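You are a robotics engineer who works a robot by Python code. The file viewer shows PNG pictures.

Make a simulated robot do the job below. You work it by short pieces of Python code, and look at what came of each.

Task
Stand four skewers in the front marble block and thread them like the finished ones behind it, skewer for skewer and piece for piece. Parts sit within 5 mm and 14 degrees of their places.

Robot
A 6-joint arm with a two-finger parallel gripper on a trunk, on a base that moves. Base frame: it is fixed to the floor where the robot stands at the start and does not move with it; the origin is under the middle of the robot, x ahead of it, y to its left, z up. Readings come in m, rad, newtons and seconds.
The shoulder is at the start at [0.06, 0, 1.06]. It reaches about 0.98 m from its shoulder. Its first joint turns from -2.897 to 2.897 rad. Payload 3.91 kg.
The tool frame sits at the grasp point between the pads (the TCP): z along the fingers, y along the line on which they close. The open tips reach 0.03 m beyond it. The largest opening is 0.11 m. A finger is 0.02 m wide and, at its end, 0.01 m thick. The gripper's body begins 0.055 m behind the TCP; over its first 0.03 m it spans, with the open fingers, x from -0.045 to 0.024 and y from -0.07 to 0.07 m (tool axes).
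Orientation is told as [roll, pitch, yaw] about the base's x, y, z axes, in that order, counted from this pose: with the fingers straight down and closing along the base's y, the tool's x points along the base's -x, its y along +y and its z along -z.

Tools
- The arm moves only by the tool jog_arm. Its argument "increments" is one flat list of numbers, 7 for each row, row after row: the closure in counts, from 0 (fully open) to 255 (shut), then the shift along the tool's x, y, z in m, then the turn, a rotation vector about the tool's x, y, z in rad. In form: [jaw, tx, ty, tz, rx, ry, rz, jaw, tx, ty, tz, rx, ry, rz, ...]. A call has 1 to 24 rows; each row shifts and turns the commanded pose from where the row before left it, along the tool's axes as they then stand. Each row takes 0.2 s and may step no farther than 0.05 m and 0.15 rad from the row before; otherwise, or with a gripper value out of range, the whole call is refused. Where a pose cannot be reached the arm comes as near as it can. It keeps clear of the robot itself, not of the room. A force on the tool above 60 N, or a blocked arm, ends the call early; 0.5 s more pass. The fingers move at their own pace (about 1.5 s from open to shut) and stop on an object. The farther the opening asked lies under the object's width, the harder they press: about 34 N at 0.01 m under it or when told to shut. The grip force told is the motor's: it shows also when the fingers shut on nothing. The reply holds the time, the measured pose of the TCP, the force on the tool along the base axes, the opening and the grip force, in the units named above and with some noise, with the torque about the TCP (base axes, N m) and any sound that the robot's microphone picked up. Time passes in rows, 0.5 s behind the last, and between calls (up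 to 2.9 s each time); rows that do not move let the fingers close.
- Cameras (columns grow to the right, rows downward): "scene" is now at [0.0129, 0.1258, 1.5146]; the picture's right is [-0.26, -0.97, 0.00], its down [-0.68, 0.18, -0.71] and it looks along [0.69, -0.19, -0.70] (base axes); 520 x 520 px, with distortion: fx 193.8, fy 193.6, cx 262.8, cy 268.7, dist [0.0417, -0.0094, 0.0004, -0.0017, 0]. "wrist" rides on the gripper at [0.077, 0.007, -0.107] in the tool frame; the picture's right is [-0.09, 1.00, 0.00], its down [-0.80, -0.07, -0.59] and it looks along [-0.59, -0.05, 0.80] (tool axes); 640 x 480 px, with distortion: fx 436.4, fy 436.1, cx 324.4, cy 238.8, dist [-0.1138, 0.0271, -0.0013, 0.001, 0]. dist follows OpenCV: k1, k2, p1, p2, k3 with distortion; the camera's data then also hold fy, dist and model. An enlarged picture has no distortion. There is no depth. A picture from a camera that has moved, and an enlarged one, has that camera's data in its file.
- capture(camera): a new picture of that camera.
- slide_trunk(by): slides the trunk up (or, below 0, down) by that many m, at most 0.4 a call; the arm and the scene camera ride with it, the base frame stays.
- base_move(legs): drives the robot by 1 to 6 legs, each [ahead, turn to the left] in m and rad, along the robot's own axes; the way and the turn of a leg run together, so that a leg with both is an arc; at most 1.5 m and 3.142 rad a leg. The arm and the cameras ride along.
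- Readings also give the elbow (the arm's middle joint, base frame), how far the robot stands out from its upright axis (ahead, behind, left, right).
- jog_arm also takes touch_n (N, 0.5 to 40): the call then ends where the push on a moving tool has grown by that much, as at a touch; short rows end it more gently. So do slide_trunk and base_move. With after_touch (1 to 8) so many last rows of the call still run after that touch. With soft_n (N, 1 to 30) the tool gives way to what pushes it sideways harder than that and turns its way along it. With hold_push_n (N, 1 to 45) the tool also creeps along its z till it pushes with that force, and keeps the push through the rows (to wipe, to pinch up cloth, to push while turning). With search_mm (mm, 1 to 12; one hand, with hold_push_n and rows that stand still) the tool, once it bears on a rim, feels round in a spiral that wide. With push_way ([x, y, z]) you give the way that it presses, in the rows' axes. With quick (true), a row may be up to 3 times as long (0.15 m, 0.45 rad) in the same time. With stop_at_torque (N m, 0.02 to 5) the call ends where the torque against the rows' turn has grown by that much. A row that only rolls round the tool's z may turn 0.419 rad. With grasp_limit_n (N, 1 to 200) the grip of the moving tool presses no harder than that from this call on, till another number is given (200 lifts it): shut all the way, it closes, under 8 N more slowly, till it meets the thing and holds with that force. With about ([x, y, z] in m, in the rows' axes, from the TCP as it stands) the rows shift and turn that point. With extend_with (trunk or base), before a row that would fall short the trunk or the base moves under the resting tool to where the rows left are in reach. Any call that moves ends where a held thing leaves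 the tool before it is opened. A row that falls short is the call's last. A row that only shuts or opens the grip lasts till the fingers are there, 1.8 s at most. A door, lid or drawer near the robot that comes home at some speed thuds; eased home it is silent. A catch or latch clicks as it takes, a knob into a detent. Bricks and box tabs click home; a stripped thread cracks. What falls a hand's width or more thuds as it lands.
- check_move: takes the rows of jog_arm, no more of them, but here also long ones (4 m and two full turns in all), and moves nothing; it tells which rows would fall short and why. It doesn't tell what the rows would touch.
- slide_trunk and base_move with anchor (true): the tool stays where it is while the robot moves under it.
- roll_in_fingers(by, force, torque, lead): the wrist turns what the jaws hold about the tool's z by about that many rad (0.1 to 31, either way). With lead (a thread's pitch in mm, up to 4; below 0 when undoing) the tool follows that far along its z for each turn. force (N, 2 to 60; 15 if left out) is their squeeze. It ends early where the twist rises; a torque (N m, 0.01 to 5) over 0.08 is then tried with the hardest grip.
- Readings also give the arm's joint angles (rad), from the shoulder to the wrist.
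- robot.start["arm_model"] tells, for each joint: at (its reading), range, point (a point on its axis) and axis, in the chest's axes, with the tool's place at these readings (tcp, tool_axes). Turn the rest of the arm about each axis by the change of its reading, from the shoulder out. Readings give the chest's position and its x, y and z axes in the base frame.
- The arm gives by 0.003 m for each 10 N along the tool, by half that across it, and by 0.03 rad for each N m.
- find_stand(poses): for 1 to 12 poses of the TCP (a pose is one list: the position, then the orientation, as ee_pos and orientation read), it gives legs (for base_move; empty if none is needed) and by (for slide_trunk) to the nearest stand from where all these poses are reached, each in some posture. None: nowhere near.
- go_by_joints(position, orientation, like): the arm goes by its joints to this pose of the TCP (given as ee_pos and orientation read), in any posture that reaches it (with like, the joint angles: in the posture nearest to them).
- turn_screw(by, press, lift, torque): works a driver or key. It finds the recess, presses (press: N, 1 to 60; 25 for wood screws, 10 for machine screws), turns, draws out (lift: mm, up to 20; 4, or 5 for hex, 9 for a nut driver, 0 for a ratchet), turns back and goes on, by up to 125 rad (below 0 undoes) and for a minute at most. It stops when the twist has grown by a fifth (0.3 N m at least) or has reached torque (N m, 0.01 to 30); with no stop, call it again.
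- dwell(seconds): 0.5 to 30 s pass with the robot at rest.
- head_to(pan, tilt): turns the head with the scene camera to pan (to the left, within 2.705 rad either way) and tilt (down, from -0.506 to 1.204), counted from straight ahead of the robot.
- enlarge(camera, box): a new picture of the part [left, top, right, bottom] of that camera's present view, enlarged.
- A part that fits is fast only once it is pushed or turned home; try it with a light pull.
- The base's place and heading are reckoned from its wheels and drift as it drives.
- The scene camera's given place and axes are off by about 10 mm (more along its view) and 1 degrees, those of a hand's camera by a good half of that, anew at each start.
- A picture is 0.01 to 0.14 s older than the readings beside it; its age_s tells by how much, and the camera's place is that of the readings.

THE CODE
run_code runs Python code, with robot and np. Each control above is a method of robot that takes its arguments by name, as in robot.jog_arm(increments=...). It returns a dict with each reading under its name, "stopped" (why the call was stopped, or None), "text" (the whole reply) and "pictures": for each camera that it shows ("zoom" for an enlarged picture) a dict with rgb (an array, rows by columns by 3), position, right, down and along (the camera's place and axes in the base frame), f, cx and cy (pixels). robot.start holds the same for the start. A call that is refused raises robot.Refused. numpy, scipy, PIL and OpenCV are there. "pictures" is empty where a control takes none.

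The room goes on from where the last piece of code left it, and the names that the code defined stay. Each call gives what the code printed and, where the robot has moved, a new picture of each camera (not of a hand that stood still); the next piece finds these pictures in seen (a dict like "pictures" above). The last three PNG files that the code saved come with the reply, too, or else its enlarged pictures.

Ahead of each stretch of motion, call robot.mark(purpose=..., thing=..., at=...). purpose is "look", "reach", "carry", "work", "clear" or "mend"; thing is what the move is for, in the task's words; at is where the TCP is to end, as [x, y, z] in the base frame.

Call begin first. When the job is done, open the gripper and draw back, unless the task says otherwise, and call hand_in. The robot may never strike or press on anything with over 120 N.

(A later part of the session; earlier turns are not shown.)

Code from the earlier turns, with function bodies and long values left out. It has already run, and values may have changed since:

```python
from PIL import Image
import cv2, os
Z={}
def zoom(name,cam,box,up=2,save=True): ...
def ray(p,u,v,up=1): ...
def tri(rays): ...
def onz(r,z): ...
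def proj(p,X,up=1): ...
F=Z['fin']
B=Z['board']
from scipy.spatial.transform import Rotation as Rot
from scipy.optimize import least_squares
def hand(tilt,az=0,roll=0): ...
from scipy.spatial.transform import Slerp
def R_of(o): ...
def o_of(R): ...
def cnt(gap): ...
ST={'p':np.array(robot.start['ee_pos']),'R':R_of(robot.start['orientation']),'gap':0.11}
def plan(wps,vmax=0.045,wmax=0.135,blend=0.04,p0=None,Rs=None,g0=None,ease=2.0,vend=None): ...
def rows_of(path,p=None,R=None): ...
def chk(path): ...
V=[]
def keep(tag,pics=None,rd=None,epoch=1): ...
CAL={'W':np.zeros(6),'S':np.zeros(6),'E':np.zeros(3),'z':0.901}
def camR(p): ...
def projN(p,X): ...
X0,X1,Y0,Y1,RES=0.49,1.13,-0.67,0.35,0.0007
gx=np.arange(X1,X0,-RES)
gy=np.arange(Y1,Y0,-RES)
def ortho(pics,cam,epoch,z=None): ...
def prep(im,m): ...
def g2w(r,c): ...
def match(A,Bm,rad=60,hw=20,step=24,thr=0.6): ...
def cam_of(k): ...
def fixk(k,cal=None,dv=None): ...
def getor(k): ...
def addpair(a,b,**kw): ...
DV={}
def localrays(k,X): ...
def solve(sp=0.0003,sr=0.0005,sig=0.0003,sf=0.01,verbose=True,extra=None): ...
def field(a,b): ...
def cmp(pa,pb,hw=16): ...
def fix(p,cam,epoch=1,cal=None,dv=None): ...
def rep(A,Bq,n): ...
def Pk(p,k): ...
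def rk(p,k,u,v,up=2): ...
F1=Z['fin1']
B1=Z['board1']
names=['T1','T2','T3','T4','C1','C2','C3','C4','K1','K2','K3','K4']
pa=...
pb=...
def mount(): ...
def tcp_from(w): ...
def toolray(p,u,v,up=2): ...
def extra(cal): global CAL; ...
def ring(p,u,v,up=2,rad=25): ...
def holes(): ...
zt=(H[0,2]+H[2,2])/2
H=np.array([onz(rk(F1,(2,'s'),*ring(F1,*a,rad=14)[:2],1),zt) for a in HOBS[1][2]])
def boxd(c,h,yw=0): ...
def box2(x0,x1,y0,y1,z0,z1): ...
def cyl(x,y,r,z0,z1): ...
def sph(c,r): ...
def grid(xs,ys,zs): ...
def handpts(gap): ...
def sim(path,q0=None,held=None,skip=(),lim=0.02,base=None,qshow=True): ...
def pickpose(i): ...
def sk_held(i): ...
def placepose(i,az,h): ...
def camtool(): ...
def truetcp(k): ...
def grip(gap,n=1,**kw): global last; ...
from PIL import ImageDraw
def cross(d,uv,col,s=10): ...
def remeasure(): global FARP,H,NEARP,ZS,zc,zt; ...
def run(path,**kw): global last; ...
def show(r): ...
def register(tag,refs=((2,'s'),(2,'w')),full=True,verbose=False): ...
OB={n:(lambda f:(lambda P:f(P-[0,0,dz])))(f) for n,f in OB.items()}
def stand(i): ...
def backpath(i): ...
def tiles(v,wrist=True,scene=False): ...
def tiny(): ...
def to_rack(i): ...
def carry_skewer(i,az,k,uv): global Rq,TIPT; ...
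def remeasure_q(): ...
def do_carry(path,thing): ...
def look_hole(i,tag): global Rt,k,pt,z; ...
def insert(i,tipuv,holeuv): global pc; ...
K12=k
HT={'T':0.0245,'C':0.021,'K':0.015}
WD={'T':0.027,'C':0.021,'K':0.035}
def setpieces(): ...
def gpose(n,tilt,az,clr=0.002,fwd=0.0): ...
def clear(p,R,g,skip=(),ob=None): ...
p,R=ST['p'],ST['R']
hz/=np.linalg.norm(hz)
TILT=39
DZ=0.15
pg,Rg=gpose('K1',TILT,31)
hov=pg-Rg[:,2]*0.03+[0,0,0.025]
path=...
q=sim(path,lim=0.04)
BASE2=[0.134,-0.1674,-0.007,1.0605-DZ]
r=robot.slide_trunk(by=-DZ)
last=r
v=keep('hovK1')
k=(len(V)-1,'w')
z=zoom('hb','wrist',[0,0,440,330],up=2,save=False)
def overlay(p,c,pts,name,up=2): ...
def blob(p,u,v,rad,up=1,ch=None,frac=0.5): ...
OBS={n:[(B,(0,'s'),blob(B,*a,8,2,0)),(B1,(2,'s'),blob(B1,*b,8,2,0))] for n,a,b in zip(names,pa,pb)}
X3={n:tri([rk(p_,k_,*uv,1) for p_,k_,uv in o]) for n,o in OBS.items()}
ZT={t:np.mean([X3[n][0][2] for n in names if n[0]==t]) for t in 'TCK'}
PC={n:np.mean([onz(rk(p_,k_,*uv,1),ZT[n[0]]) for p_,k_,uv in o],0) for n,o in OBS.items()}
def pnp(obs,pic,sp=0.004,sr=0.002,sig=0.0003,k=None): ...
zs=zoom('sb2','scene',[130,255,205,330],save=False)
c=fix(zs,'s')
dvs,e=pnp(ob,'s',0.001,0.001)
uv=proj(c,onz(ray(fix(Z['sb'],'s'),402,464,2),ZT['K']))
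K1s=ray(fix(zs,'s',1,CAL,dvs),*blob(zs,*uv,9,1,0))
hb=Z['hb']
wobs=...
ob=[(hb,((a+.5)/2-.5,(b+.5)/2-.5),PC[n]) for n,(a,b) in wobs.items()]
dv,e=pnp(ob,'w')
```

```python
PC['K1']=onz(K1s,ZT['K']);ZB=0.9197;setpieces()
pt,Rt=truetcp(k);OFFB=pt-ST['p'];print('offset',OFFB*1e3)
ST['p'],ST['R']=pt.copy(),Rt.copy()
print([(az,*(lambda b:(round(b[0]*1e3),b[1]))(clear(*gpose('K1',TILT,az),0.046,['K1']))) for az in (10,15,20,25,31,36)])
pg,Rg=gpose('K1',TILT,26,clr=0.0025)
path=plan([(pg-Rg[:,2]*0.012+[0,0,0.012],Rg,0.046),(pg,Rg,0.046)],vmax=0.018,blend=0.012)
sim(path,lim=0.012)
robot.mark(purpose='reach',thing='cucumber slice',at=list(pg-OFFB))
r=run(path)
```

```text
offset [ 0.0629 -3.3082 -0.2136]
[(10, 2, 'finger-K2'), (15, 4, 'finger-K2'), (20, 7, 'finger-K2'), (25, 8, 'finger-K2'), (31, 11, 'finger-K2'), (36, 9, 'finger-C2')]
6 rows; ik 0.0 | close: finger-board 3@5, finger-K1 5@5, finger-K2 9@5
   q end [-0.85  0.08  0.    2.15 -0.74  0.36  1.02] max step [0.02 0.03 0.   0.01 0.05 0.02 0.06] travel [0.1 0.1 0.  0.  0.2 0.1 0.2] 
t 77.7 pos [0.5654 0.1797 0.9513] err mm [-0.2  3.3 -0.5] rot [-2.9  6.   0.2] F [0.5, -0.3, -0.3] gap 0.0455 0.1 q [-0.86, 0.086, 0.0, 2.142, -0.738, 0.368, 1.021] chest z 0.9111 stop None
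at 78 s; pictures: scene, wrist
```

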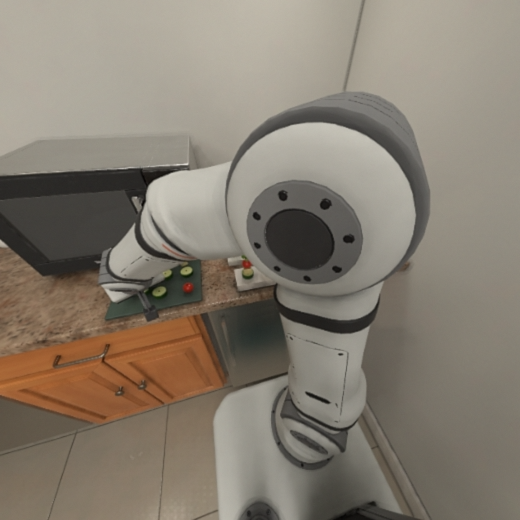

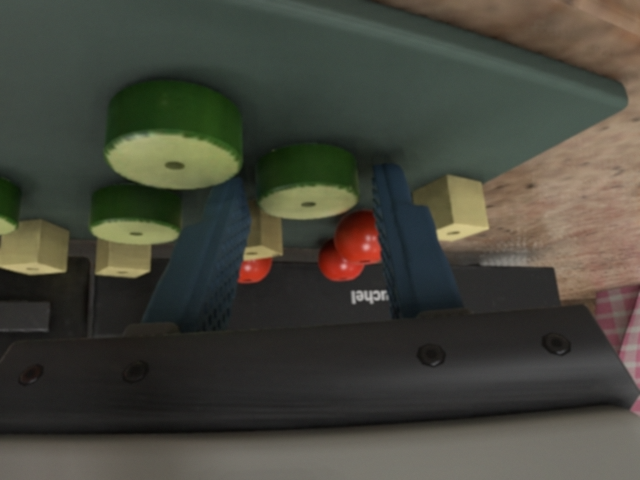

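```python
def wzoom(X,c,w=107,name=None):
    u,v=proj(c,X);l=int(np.clip(u-w/2,0,640-w));t=int(np.clip(v-w*.375,0,480-w*.75))
    p=robot.enlarge(camera='wrist',box=[l,t,l+w,t+int(w*.75)])['pictures']['zoom']
    if name: Z[name]=p
    return p
def locate(tag,marks,dv0,sp=0.003):
    """marks: dict name -> X of a dark hole"""
    v=keep(tag);v['wt']=[v['wrist']];k=(len(V)-1,'w');c=fix(v['wrist'],'w',1,CAL,dv0);ob=[];ims=[];nm=[]
    for n,X in marks.items():
        u=proj(c,X)
        if not(5<u[0]<635 and 5<u[1]<330): continue
        p=wzoom(X,c);uv=proj(fix(p,'w',1,CAL,dv0),X)
        try: b=blob(p,*uv,60,1,0)
        except Exception as ex: print(n,'no blob');continue
        ob.append((p,b,X));nm.append(n);im=Image.fromarray(p['rgb']);d=ImageDraw.Draw(im);cross(d,b,'cyan',14);cross(d,uv,'magenta',6);d.text((5,5),n,fill='white');ims.append(np.array(im.resize((400,300))))
    dv,e=pnp(ob,'w',sp);DV[k]=dv
    while len(ims)%3: ims.append(np.zeros_like(ims[0]))
    Image.fromarray(np.vstack([np.hstack(ims[i:i+3]) for i in range(0,len(ims),3)])).save('loc.png')
    pt,Rt=truetcp(k);print(k,'dv',np.round(dv*1e3,2),dict(zip(nm,[float(x) for x in e])),'true-cmd',np.round((pt-ST['p'])*1e3,2),np.round(Rot.from_matrix(Rt@ST['R'].T).as_rotvec()*1e3,1))
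    return k,pt,Rt
DVB=np.r_[dv[:3],0,0,0]
k,pt,Rt=locate('atK1',{n:PC[n] for n in ('K1','K2','K3','C3','C4','C1')},DVB)
HT0=Rt.T@(PC['K1']-pt);print('hole top in tool',HT0*1e3)
z0=zoom('K1pre','wrist',[240,128,376,230],up=2)
```

```text
(14, 'w') dv [ 0.57 -2.6   1.39 -0.15  0.25  1.73] {'K1': 0.09, 'K2': 0.56, 'K3': 0.08, 'C3': 0.09, 'C4': 0.09, 'C1': 0.11} true-cmd [ 0.27 -0.29 -0.76] [-2.5  5.8  2.3]
hole top in tool [ 1.4281  0.3485 19.3893]
K1pre 4.65 times; it has an f, cx and cy of its own 2028.5 397.5 521.0 (480, 640, 3)
at 78 s; pictures: loc.png, K1pre.png
```

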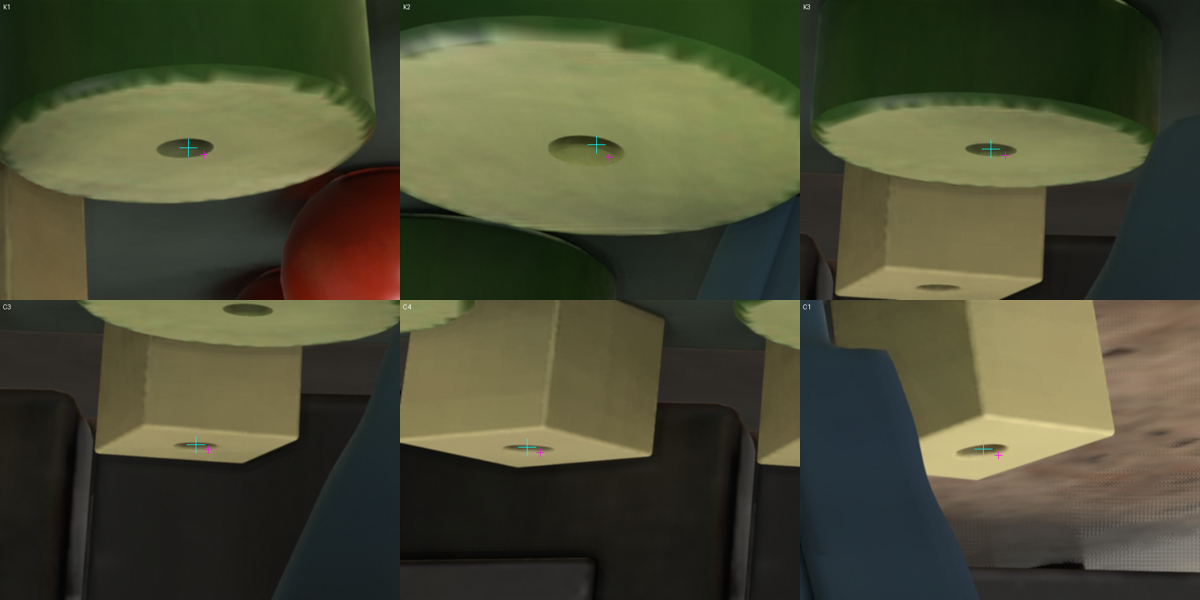

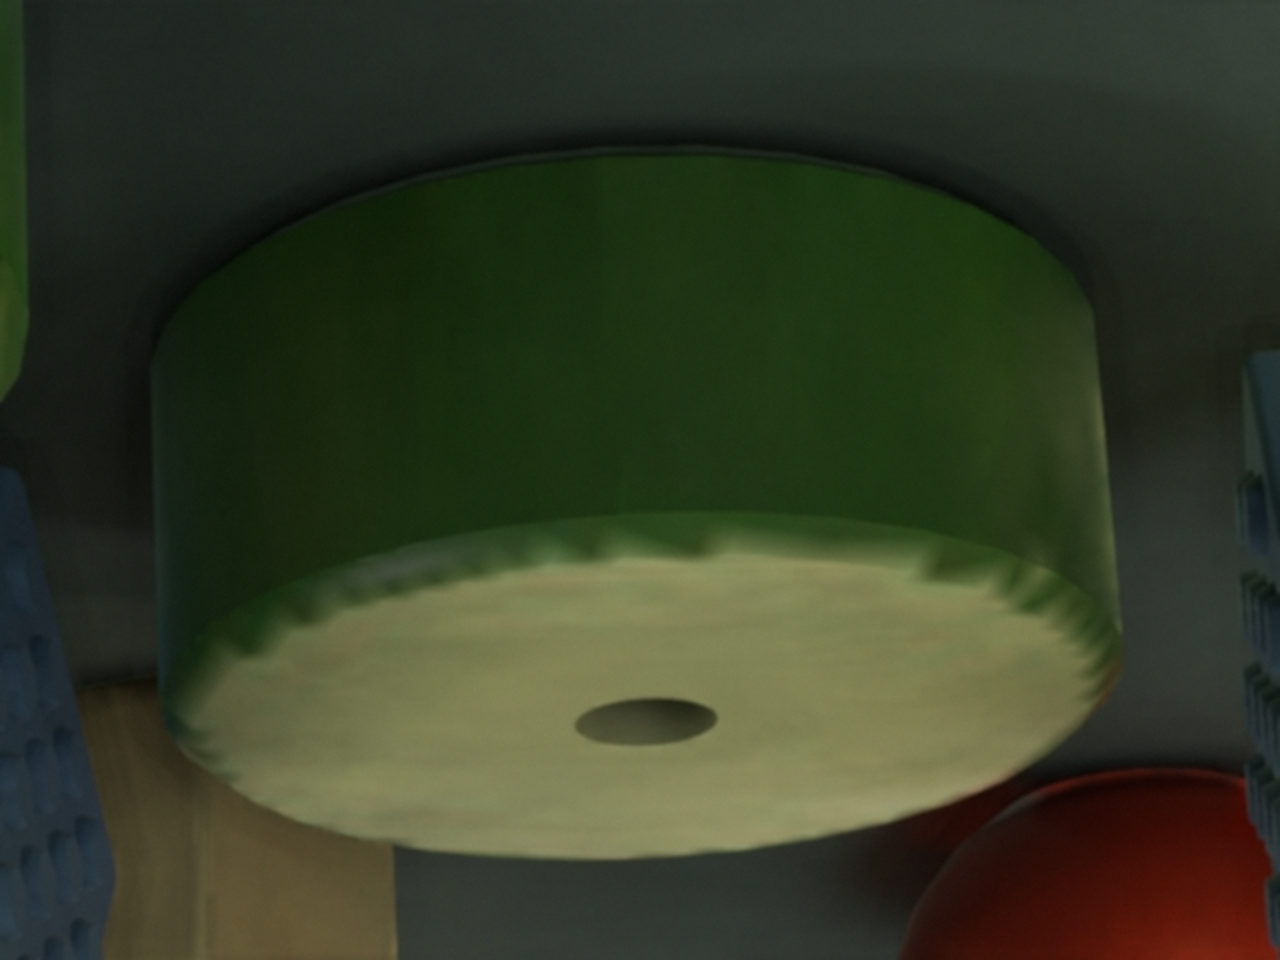

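```python
TIPZ=1.050
def heldpts(top,R,kind):
    up=R.T@[0,0,1];a=np.cross(up,[0,1,0]);a/=np.linalg.norm(a);b=np.cross(up,a);h=HT[kind];r=WD[kind]/2*(1.41 if kind=='C' else 1)
    return (np.array([top-up*hh+rr*(a*np.cos(t)+b*np.sin(t)) for hh in (0,h/2,h) for rr in (0,r) for t in np.linspace(0,2*np.pi,13)[:-1]]),0)
HELD={'kind':'K','top':HT0*[1,0,1],'up':Rt.T@[0,0,1]};HT['K']=ZT['K']-ZB;HT['C']=ZT['C']-ZB;HT['T']=ZT['T']-ZB
del OB['K1']
Rp=hand(TILT,0)
def bottom(): return HELD['top']-HELD['up']*HT[HELD['kind']]
hovp=np.array([H[0,0],H[0,1],TIPZ+0.012])-Rp@bottom()
p=ST['p']
way=np.array([0.69,-0.165,1.112])
path=plan([(p+[-0.005,0,0.06],ST['R'],0),((0.59,0.02,1.125),hand(TILT,8),0),(way,hand(TILT,-4),0)],blend=[0.03,0.08],g0=0.0)
sim([(a,b,0.035) for a,b,_ in path],held=heldpts(HELD['top'],Rt,'K'),lim=0.03)
robot.mark(purpose='reach',thing='cucumber slice',at=list(ST['p']-OFFB))
r=grip(0.0,grasp_limit_n=12)
robot.mark(purpose='carry',thing='cucumber slice',at=list(hovp-[0,0,0.122]))
if r['finger_gap']>0.028: r=run(path)
```

```text
13 rows; ik 0.0 | close: held-board 11@0, finger-board 13@0, finger-C2 15@0, finger-K2 15@0, held-K2 15@0, held-C2 20@0, held-counter 21@0, finger-counter 23@0, finger-C1 24@0, finger-K3 28@0
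   q end [-0.04 -0.1   0.    1.88 -0.1   0.68  0.16] max step [0.11 0.06 0.   0.04 0.11 0.08 0.12] travel [0.8 0.4 0.  0.3 0.6 0.5 0.9] 
t 79.1 pos [0.5653 0.1799 0.951 ] err mm [-0.3  3.5 -0.8] rot [-2.9  6.   0.2] F [0.8, 0.6, 0.6] gap 0.034 9.7 q [-0.86, 0.086, 0.0, 2.142, -0.742, 0.368, 1.023] chest z 0.9111 stop None
    ['mean force: [-0.07, 0.04, 0.05]']
t 82.2 pos [ 0.691  -0.1611  1.1091] err mm [ 1.   3.9 -2.9] rot [3.4 4.4 0.3] F [-0.2, 0.5, 1.2] gap 0.034 9.9 q [-0.051, -0.096, 0.0, 1.883, -0.108, 0.684, 0.173] chest z 0.9111 stop None
at 82 s; pictures: scene, wrist
```

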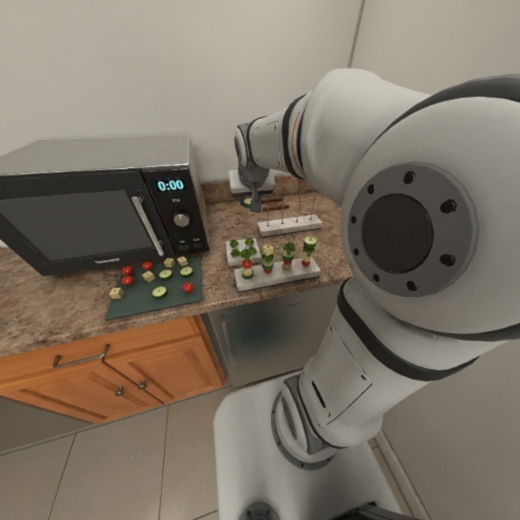

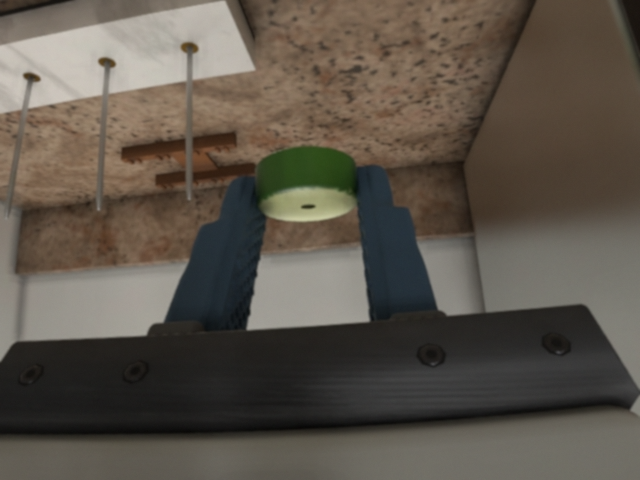

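```python
def stiles(v,boxes=([205,195,295,285],[255,195,345,285])):
    v['st']=[robot.enlarge(camera='scene',box=b)['pictures']['zoom'] for b in boxes]
def local(k,refs,sp=0.003,sr=0.002,sig=0.0003,obs=(),dv0=None):
    """pose of one view against the fixed counter map"""
    pics=V[k[0]]['wt' if k[1]=='w' else 'st'];dv=np.zeros(6) if dv0 is None else dv0
    for it,rad in enumerate((20,5)):
        G=np.stack(np.broadcast_arrays(gx[:,None],gy[None,:],np.array(CAL['z'])),-1)
        A=prep(*ortho2(pics,k[1],dv));c=fix(pics[0],k[1],1,CAL,dv);Rc=camR(c);L=[];X=[]
        for b in refs:
            if b not in MAP: MAP[b]=prep(*ortho2(V[b[0]]['wt' if b[1]=='w' else 'st'],b[1],DV[b],V[b[0]]['epoch']))
            m=match(A,MAP[b],rad=rad,thr=0.6,step=20)
            m=m[X1-m[:,0]*RES<1.07]
            if len(m): d=(g2w(m[:,0],m[:,1])-c['position'])@Rc;L.append(d/np.linalg.norm(d,axis=1,keepdims=True));X.append(g2w(m[:,2],m[:,3]))
        L=np.vstack(L);X=np.vstack(X);wgt=min(1,np.sqrt(40/len(L)))
        def ee(dv):
            c=fix(pics[0],k[1],1,CAL,dv);d=L@camR(c).T;q=X-c['position'];return q-d*(q*d).sum(1,keepdims=True)
        for sc in (8,3,1,1):
            w=1/np.sqrt(1+(np.linalg.norm(ee(dv),axis=1,keepdims=True)/(0.00015*sc))**2)
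            def res(dv):
                out=[(ee(dv)*w*wgt/0.00015).ravel(),dv/([sp]*3+[sr]*3)]
                for p_,uv,Y,s in obs:
                    o,d=ray(fix(p_,k[1],1,CAL,dv),*uv);out.append(((Y-o)-d*((Y-o)@d))/s)
                return np.concatenate(out)
            s=least_squares(res,dv,x_scale=1e-3);dv=s.x
    DV[k]=dv;sd=np.sqrt(np.diag(np.linalg.inv(s.jac.T@s.jac)))
    print(k,len(L),'pts med',round(np.median(np.linalg.norm(ee(dv),axis=1))*1e3,2),'dv',np.round(dv*1e3,2),'sd',np.round(sd*1e3,2))
def ortho2(pics,cam,dv,epoch=1):
    G=np.stack(np.broadcast_arrays(gx[:,None],gy[None,:],np.array(CAL['z'])),-1)
    out=np.zeros(G.shape[:2]+(3,),np.uint8);m=np.zeros(G.shape[:2],bool)
    for p in sorted(pics,key=lambda p:p['f']):
        uv,zz=projN(fix(p,cam,epoch,CAL,dv),G);h,w=p['rgb'].shape[:2]
        ok=(zz>0.02)&(uv[...,0]>1)&(uv[...,0]<w-2)&(uv[...,1]>1)&(uv[...,1]<h-2)
        im=cv2.remap(p['rgb'],uv[...,0].astype('f4'),uv[...,1].astype('f4'),cv2.INTER_CUBIC);out[ok]=im[ok];m|=ok
    return out,m
MAP={}
v=keep('wayS1');tiles(v);stiles(v);k=(len(V)-1,'w');kS=(k[0],'s')
local(k,[(2,'s'),(2,'w')]);local(kS,[(2,'s')],sp=0.001,sr=0.001)
pt,Rt=truetcp(k);print('true-cmd',(pt-ST['p'])*1e3,Rot.from_matrix(Rt@ST['R'].T).as_rotvec()*1e3)
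z1=zoom('K1post','wrist',[240,128,376,230],up=2)
zt_=zoom('tipsB','wrist',[0,110,220,275],up=2)
zs_=zoom('tipsS','scene',[240,170,325,240],up=2)
```

```text
(15, 'w') 424 pts med 0.04 dv [-2.04 -1.17 -2.   -4.91 -3.57  5.52] sd [0.18 0.15 0.25 0.28 0.55 0.31]
(15, 's') 573 pts med 0.03 dv [-0.05  0.22  0.6  -0.1  -0.16  0.42] sd [0.14 0.19 0.19 0.2  0.22 0.18]
true-cmd [-0.4229  2.6758 -3.5787] [0.3809 3.0161 6.4163]
K1post 4.65 times; it has an f, cx and cy of its own 2028.5 397.5 521.0 (480, 640, 3)
tipsB 2.62 times; it has an f, cx and cy of its own 1144.6 916.0 369.7 (480, 640, 3)
tipsS 6.14 times; it has an f, cx and cy of its own 1189.5 139.4 648.1 (520, 520, 3)
at 82 s; pictures: K1post.png, tipsB.png, tipsS.png
```

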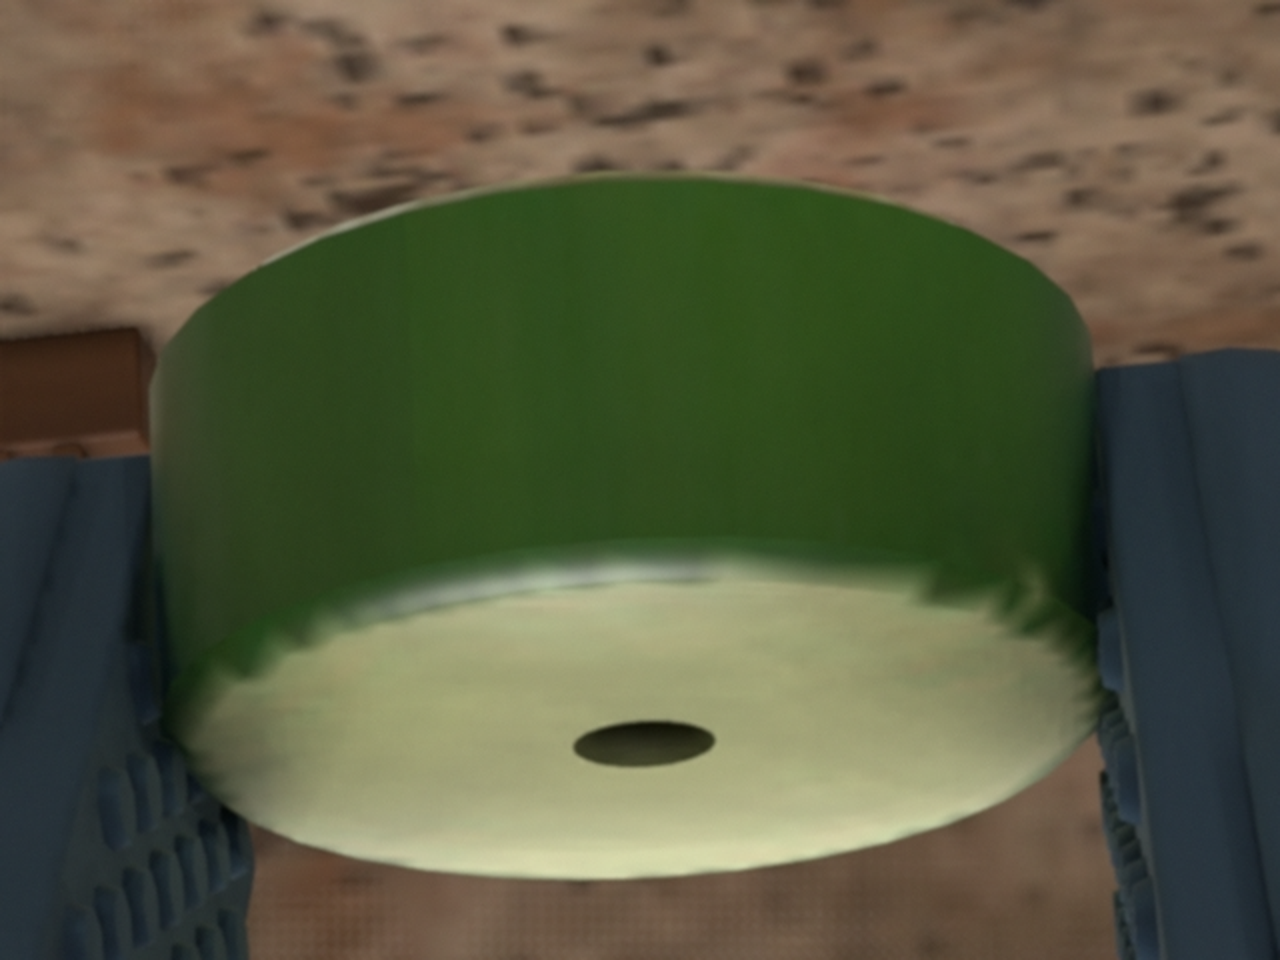

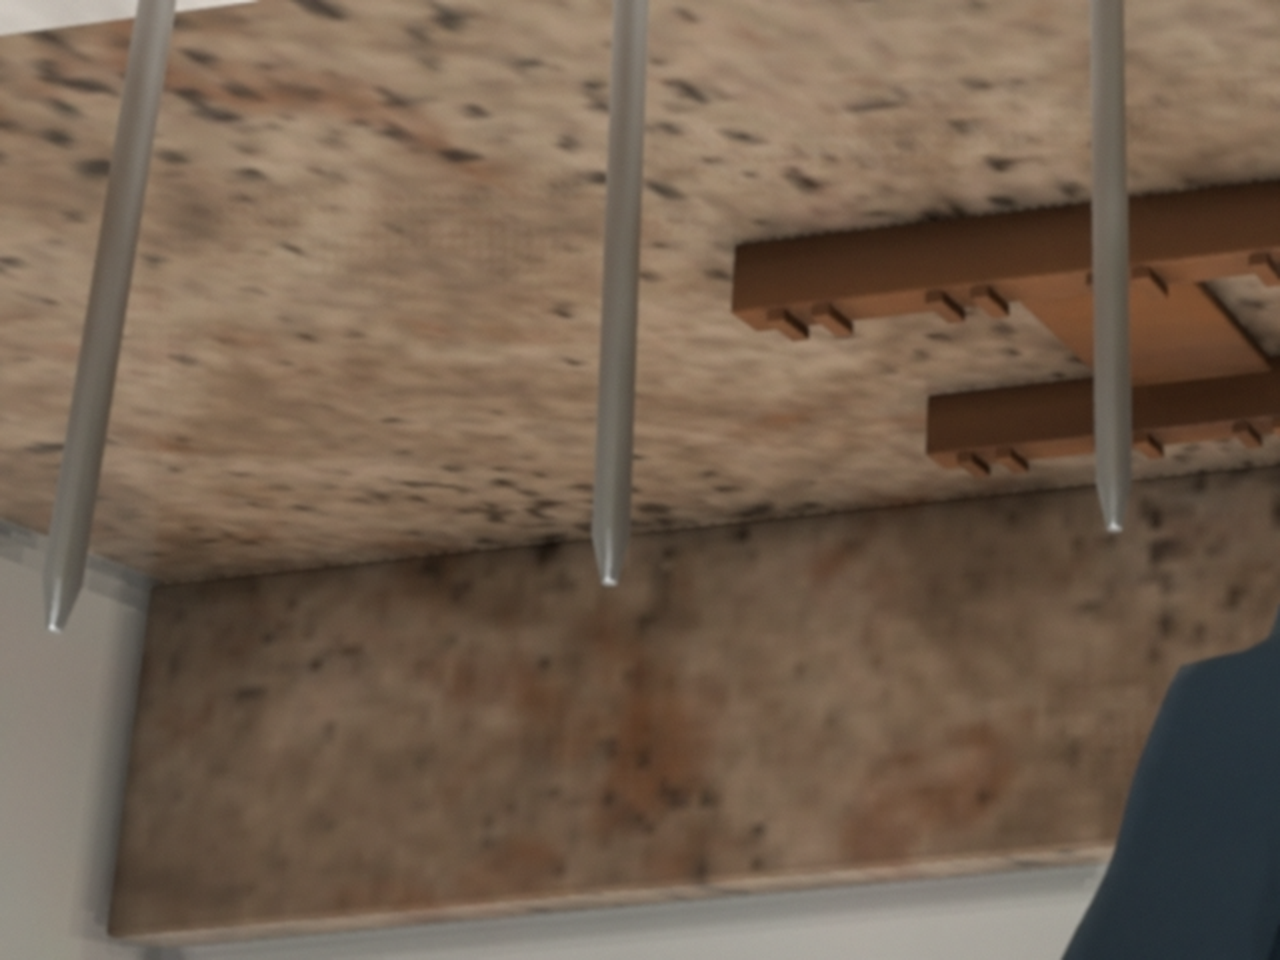

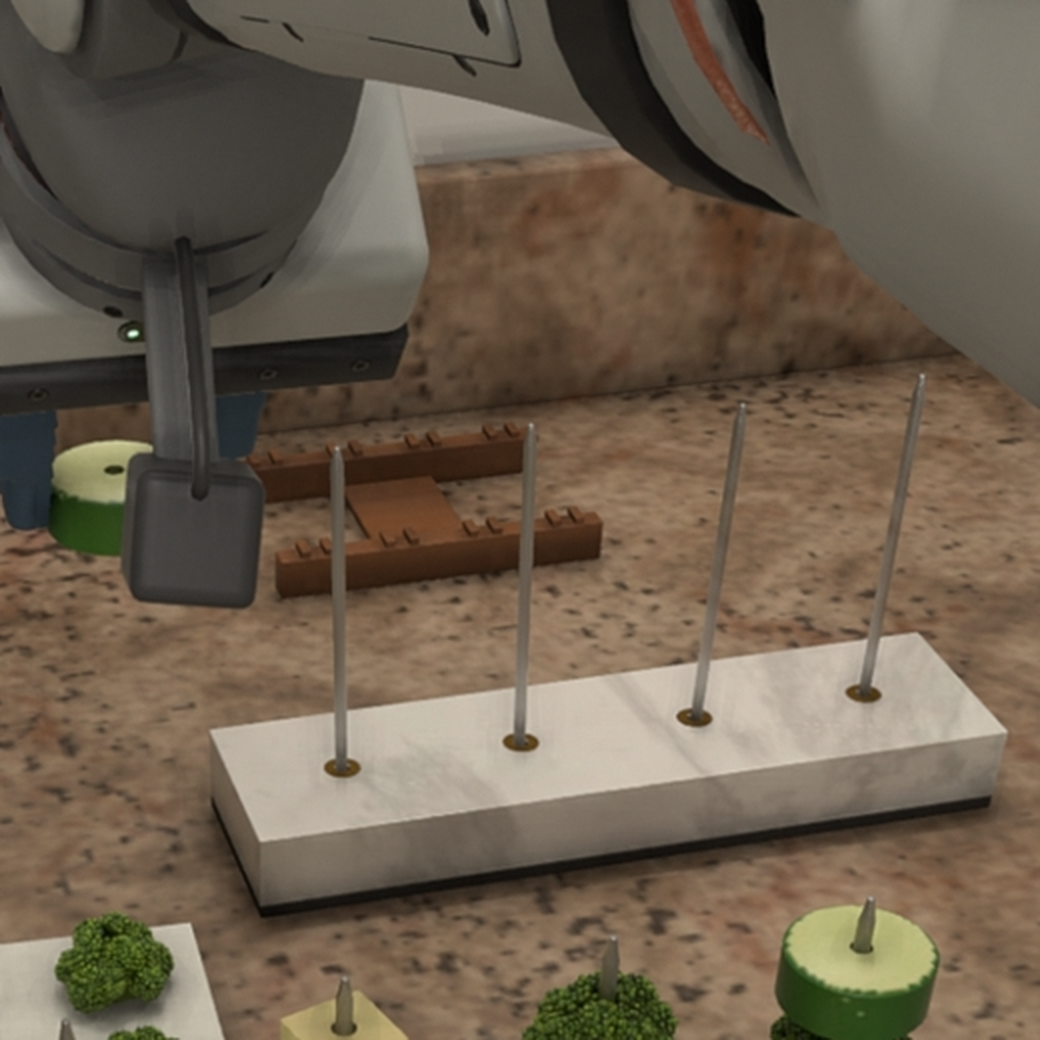

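```python
local(K12,[(2,'s'),(2,'w')],dv0=DV[K12])
rs=[[rk(zt_,k,1114,526),rk(zs_,kS,337,449)],[rk(zt_,k,609,581),rk(zs_,kS,531,425.5)],[rk(zt_,k,54,629),rk(zs_,kS,742,404.5),rk(Z['tipsA'],K12,462,595)],[rk(zs_,kS,921,376.5),rk(Z['tipsA'],K12,218,556)]]
for i,r_ in enumerate(rs): X,e=tri(r_);print(i+1,X,np.round(np.array(e)*1e3,2),'lean',(X-H[i])[:2]*1e3)
TIPZ=np.mean([tri(rs[i])[0][2] for i in (2,3)])
for i,r_ in enumerate(rs): print(i+1,[onz(x,TIPZ) for x in r_])
X,e=tri([rk(z1,k,644,743),rk(zs_,kS,114,469)]);print('held hole tri',Rt.T@(X-pt)*1e3,e,'before',HT0*1e3)
o,d=toolray(z1,644,743);print('on ray',(o+d*((HT0-o)@d))*1e3)
for i,uv in enumerate([(342,767),(521,742),(694,717),(863,693)]): print('ring',(onz(rk(zs_,kS,*uv),zt)-H[i])*1e3)
```

```text
(12, 'w') 282 pts med 0.05 dv [0.06 0.52 0.56 0.48 1.91 0.33] sd [0.17 0.09 0.14 0.23 0.39 0.34]
1 [ 0.7902 -0.249   1.0486] [0.2 0.2] lean [0.4183 3.3629]
2 [ 0.7892 -0.3097  1.0487] [0.19 0.19] lean [0.6652 4.2998]
3 [ 0.7844 -0.3762  1.049 ] [0.03 0.07 0.09] lean [-2.8923 -0.5344]
4 [ 0.7885 -0.4382  1.0489] [0.17 0.17] lean [ 2.3859 -0.8591]
1 [array([ 0.7898, -0.2487,  1.049 ]), array([ 0.789 , -0.2487,  1.049 ])]
2 [array([ 0.7891, -0.3095,  1.049 ]), array([ 0.7883, -0.3094,  1.049 ])]
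3 [array([ 0.7845, -0.3764,  1.049 ]), array([ 0.7844, -0.3763,  1.049 ]), array([ 0.7838, -0.3746,  1.049 ])]
4 [array([ 0.7879, -0.438 ,  1.049 ]), array([ 0.7884, -0.4377,  1.049 ])]
held hole tri [ 0.2538 -0.2125 19.5474] [8.056981140686246e-05, 8.056981140677717e-05] before [ 1.4281  0.3485 19.3893]
on ray [ 0.6978 -0.0658 18.8886]
ring [-0.1344  0.0067  0.    ]
ring [-0.4133 -0.1305  0.    ]
ring [-0.1652 -0.0221  0.    ]
ring [-0.2189 -0.0733  0.    ]
at 82 s; pictures: none, as the robot has not moved
```

```python
TIP=np.array([[0.7899,-0.2488,TIPZ],[0.7890,-0.3096,TIPZ],[0.7844,-0.3763,TIPZ],[0.7883,-0.4380,TIPZ]])
print('finished tips',[tri([rk(zs_,kS,*a),rk(F1,(2,'s'),*b),rk(F,(0,'s'),*c)])[0] for a,b,c in [((344,980),(465,547),(459,348)),((613,939),(672,509),(669,317)),((870,900),(872,471),(872,288))]])
HELD['top']=np.array([0.0005,-0.0001,0.0192])
ST['p'],ST['R']=pt.copy(),Rt.copy()
def Rplace(az):
    """hand orientation with this azimuth that has the held hole upright"""
    R=hand(TILT,az);u=R@HELD['up'];ax=np.cross(u,[0,0,1]);return Rot.from_rotvec(ax).as_matrix()@R
Rp=Rplace(0);hovp=TIP[0]+[0,0,0.007]-Rp@bottom()
path=plan([(hovp+[-0.008,0.006,0.014],Rp,None),(hovp,Rp,None)],vmax=0.03,blend=0.012,vend=3)
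sim([(a,b,0.035) for a,b,_ in path],held=heldpts(HELD['top'],Rt,'K'),lim=0.03)
r=run(path)
```

```text
finished tips [array([ 0.539 , -0.1752,  1.0491]), array([ 0.5366, -0.2368,  1.0493]), array([ 0.5362, -0.2992,  1.0478])]
7 rows; ik 0.0 | close: held-S1 5@6, finger-S1 13@6
   q end [ 0.17  0.15  0.    1.67  0.18  0.66 -0.28] max step [0.05 0.06 0.   0.06 0.07 0.02 0.11] travel [0.2 0.2 0.  0.2 0.3 0.1 0.5] 
t 84.0 pos [ 0.7783 -0.2479  1.0891] err mm [-0.   0.8  2.5] rot [ 3.6 -2.7 -7.9] F [-0.2, -0.2, 0.4] gap 0.034 9.7 q [0.164, 0.141, 0.0, 1.676, 0.173, 0.661, -0.262] chest z 0.9111 stop None
at 84 s; pictures: scene, wrist
```

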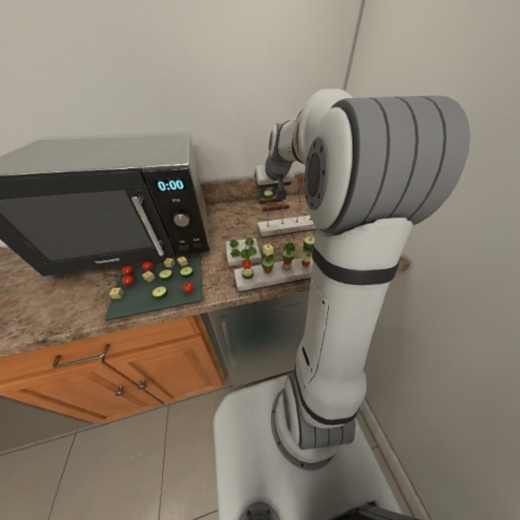

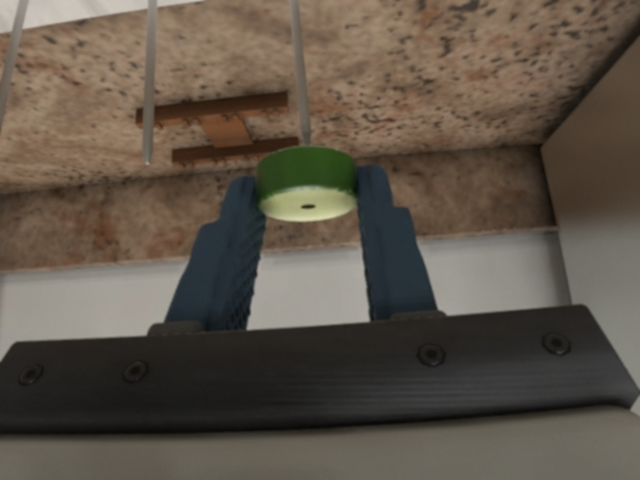

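```python
def look_tip(i,tag,box=(240,95,376,230),scene=True):
    global k,kS,z,zs,pt,Rt
    v=keep(tag);tiles(v);k=(len(V)-1,'w');kS=(k[0],'s')
    local(k,[(2,'s'),(2,'w'),(3,'w')])
    pt,Rt=truetcp(k);print('true-cmd',(pt-ST['p'])*1e3,Rot.from_matrix(Rt@ST['R'].T).as_rotvec()*1e3)
    z=zoom(tag,'wrist',list(box),up=2,save=False);c=Pk(z,k)
    pts={'tip':TIP[i],'top':pt+Rt@HELD['top'],'bot':pt+Rt@bottom()}
    overlay(z,c,pts,tag);print({n:proj(c,X,2).round(0) for n,X in pts.items()},'bot-tip mm',(pts['bot']-TIP[i])*1e3)
    if scene:
        stiles(v);local(kS,[(2,'s'),(15,'s')],sp=0.001,sr=0.001)
        u,w=proj(fix(v['scene'],'s'),TIP[i]);zs=zoom(tag+'s','scene',[int(u-22),int(w-24),int(u+22),int(w+20)],save=False);overlay(zs,Pk(zs,kS),pts,tag+'s')
look_tip(0,'hS1a')
```

```text
(16, 'w') 494 pts med 0.03 dv [-0.09 -0.26 -1.46 -2.82 -0.09 -1.32] sd [0.15 0.17 0.21 0.28 0.58 0.34]
true-cmd [-0.9249 -0.8352  0.9615] [ 3.4005 -2.6862 -7.7677]
hS1a 3.50 times; it has an f, cx and cy of its own 1525.7 378.8 510.9 (480, 640, 3)
{'tip': array([636., 374.]), 'top': array([644., 797.]), 'bot': array([627., 512.])} bot-tip mm [-0.8433 -0.8215  7.9924]
(16, 's') 847 pts med 0.02 dv [-0.06  0.22  0.56 -0.06 -0.23  0.35] sd [0.17 0.22 0.29 0.25 0.29 0.21]
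hS1as 11.84 times; it has an f, cx and cy of its own 2295.5 221.9 1115.8 (520, 520, 3)
at 84 s; pictures: hS1a.png, hS1as.png
```

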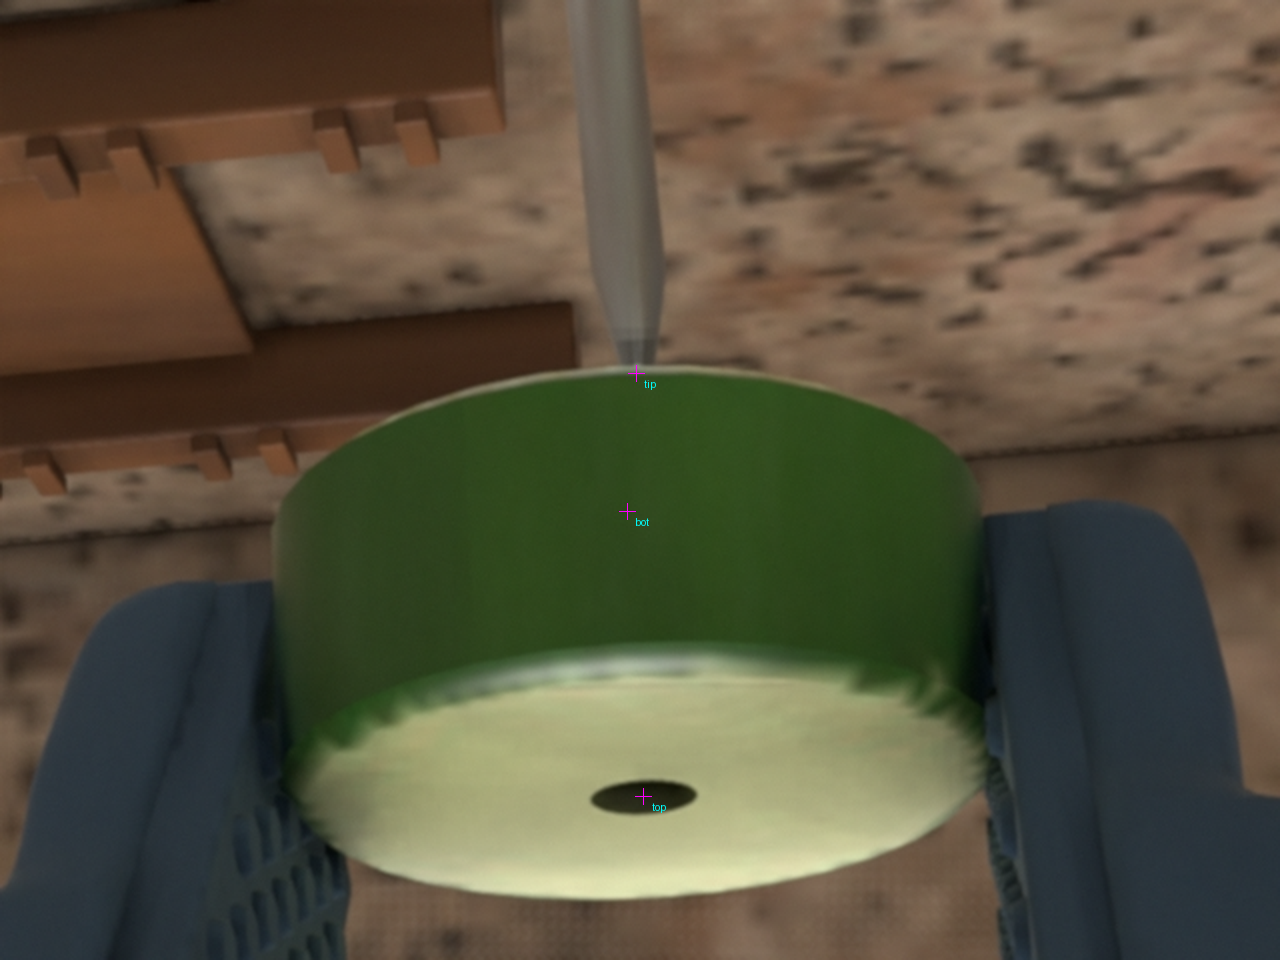

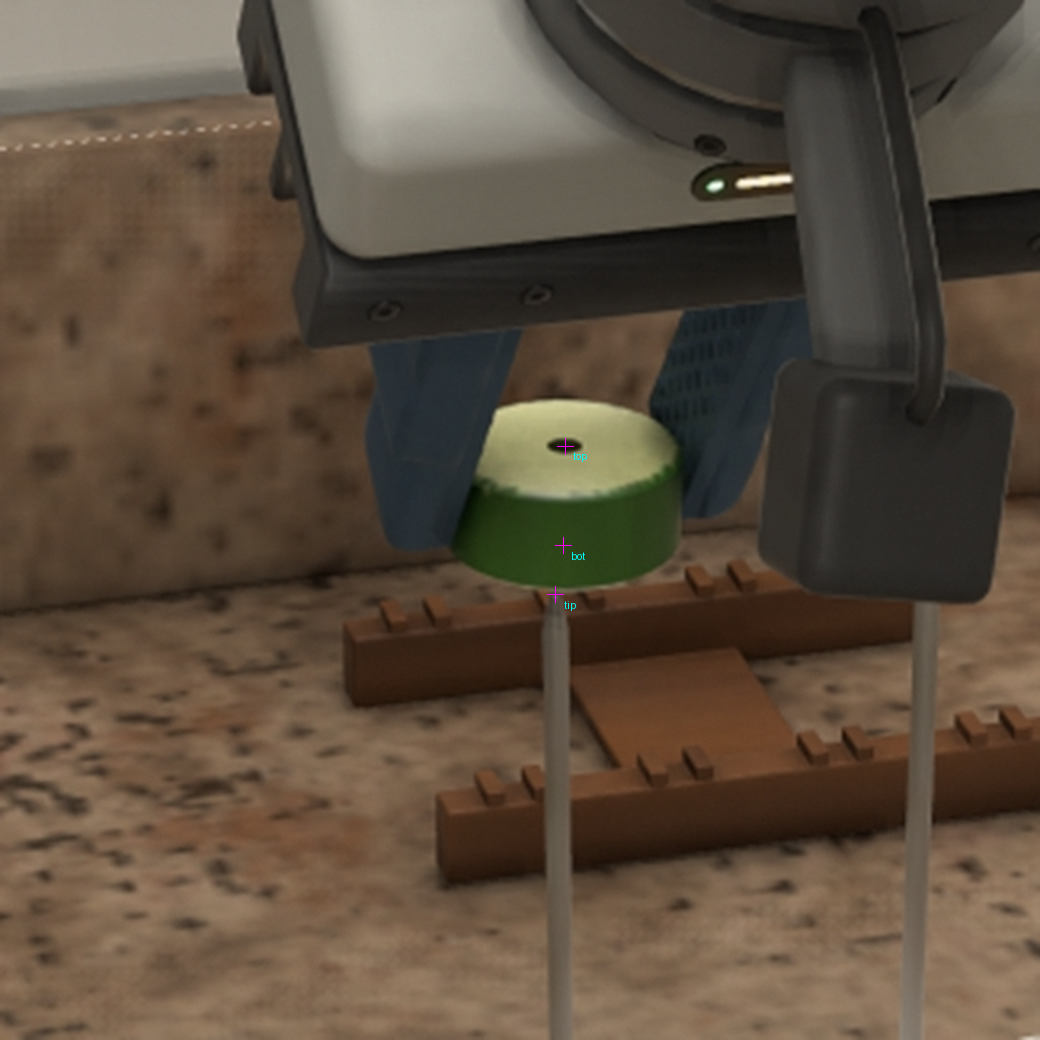

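```python
def thread(i,zseat,thing,touch=3.0,over=0.0012,R=None):
    global pend
    ST['p'],ST['R']=pt.copy(),Rt.copy();R=Rt if R is None else R
    b=R@bottom();t=TIP[i];ax=np.array([H[i,0],H[i,1],0])
    wp=[(t+[0,0,0.003]-b,R,None),(t-[0,0,0.007]-b,R,None)]
    if zseat<t[2]-0.045: wp.append((ax+[0,0,t[2]-0.035]-b,R,None))
    pend=ax+[0,0,zseat]-b;wp.append((pend-[0,0,over],R,None))
    path=plan(wp,vmax=0.0075,blend=0.003,ease=3,vend=3)
    sim([(a,c,last['finger_gap']) for a,c,_ in path[::3]+[path[-1]]],lim=0.014,qshow=False)
    robot.mark(purpose='work',thing=thing,at=list(pend))
    r=run(path,touch_n=touch);print('above seat mm',(ST['p']-pend)*1e3,(np.array(r['ee_pos'])-pend)*1e3)
    return r
r=thread(0,zt,'cucumber slice')
```

```text
8 rows; ik 0.0 | close: finger-block -1@6, conn-S1 9@6, finger-S1 12@1
t 89.5 pos [ 0.7799 -0.2511  0.9703] err mm [1.8 1.1 1. ] rot [-1.4 -2.  -2.4] F [0.1, 0.9, 1.4] gap 0.034 10.5 q [0.171, 0.232, 0.0, 1.89, 0.309, 0.365, -0.421] chest z 0.9111 stop None
above seat mm [ 0.   0.  -1.2] [ 1.8345  1.1373 -0.242 ]
at 89 s; pictures: scene, wrist
```

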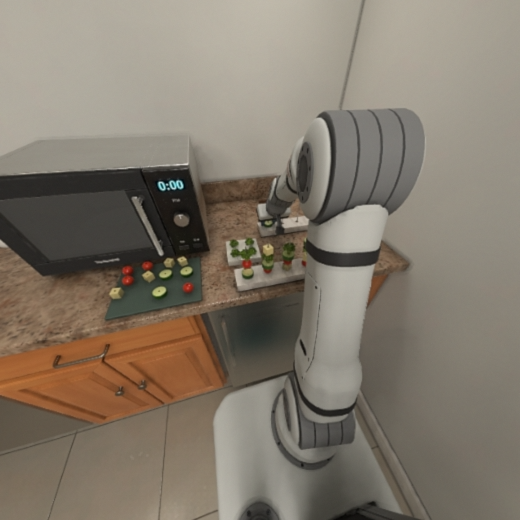

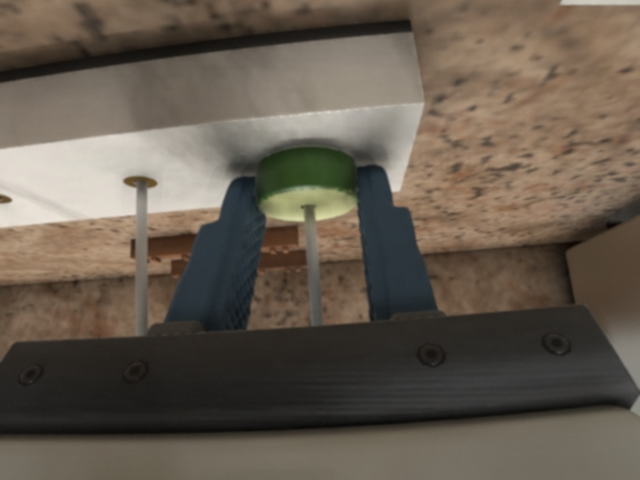

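```python
def keep(tag,pics=None,rd=None,epoch=1):
    pics={c:robot.capture(camera=c)['pictures'][c] for c in('wrist','scene')};rd=last
    v={'tag':tag,'epoch':1,'p':np.array(rd['ee_pos']),'R':R_of(rd['orientation']),'gap':rd['finger_gap'],'cmd':(ST['p'].copy(),ST['R'].copy()),'q':rd['joint angles'],'chest':rd['chest position'],'wrist':pics['wrist'],'scene':pics['scene']}
    V.append(v);return v
SC=Pk(V[16]['st'][0],(16,'s'))
def scam(p):
    q=fix(p,'s');q.update({a:SC[a] for a in('position','right','down','along')});return q
def scan_board(save=True):
    p=robot.enlarge(camera='scene',box=[102,240,202,320])['pictures']['zoom'];c=scam(p);out={}
    for n in names:
        if n not in OB: continue
        try: X=onz(ray(c,*blob(p,*proj(c,PC[n]),7,1,0)),ZT[n[0]]);out[n]=[float(x) for x in np.round((X-PC[n])[:2]*1e3,1)]
        except Exception: out[n]='?'
    print('board shifts mm',out)
    if save: overlay(p,c,{n:PC[n] for n in out},'scan')
    Z['scan']=p
scan_board()
STACK={i:[] for i in range(4)}
def ztop(i): return zt+sum(HT[t] for t in STACK[i])
def add(i,kind):
    z0=ztop(i);STACK[i].append(kind);OB['P%d%d'%(i+1,len(STACK[i]))]=cyl(H[i,0],H[i,1],{'K':.018,'T':.014,'C':.015,'B':.018}[kind]+0.001,z0,ztop(i))
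add(0,'K')
BIAS=np.array([0.0,0.0025,0.001])
def plan_to_board(n,az,tilt=None,gap=None,fwd=-0.002,clr=0.0025,back=0.022,up=0.016):
    global pg,Rg,GAP,TGT
    tilt=TILT if tilt is None else tilt;GAP=WD[n[0]]+0.012 if gap is None else gap;TGT=n
    pg,Rg=gpose(n,tilt,az,clr,fwd);hov=pg-Rg[:,2]*back+[0,0,up]
    p,R=ST['p'],ST['R'];g0=last['finger_gap']+0.010;hz=R[:,2]*[1,1,0];hz/=max(np.linalg.norm(hz),1e-6);sl=Slerp([0,1],Rot.from_matrix([R,Rg]))
    a=p-hz*0.033+[0,0,0.035];b=np.r_[a[:2]+[-0.03,0.045],max(1.112,a[2]+0.01)]
    path=plan([(a,R,g0),(b,sl(.1).as_matrix(),g0),((0.60,-0.03,1.115),sl(.55).as_matrix(),GAP),(hov+BIAS+[-0.012,-0.012,0.045],Rg,GAP),(hov+BIAS,Rg,GAP)],blend=[0.02,0.06,0.08,0.03],g0=g0,vend=3)
    q=sim(path,lim=0.022);print('final:',end=' ');sim(plan([(pg-Rg[:,2]*0.01+[0,0,0.006],Rg,GAP),(pg,Rg,GAP)],p0=hov,Rs=Rg,g0=GAP,vmax=0.01),q0=q,lim=0.015)
    return path,g0
path,g0=plan_to_board('C1',-9)
```

```text
board shifts mm {'T1': [-0.4, -0.2], 'T2': [-0.3, -0.2], 'T3': [-0.3, -0.2], 'T4': [-0.3, -0.2], 'C1': [-0.3, -0.2], 'C2': [-0.3, -0.1], 'C3': [-0.3, -0.2], 'C4': [-0.3, -0.2], 'K2': [-0.3, -0.2], 'K3': [-0.3, -0.2], 'K4': [-0.3, -0.1]}
19 rows; ik 0.0 | close: finger-P11 3@0, finger-block 7@0, conn-S1 17@0, finger-C1 17@18, finger-S1 20@0
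   q end [-1.09  0.3   0.    1.75 -0.78  1.    1.65] max step [0.13 0.08 0.   0.07 0.12 0.09 0.2 ] travel [1.3 1.  0.  0.5 1.1 0.8 2.1] 
final: 6 rows; ik 0.0 | close: finger-board 3@5, finger-C1 6@3, finger-counter 12@5
   q end [-1.06  0.34  0.    1.79 -0.83  0.93  1.7 ] max step [0.01 0.01 0.   0.01 0.01 0.02 0.01] travel [0.  0.  0.  0.  0.  0.1 0.1]
at 89 s; pictures: scan.png
```

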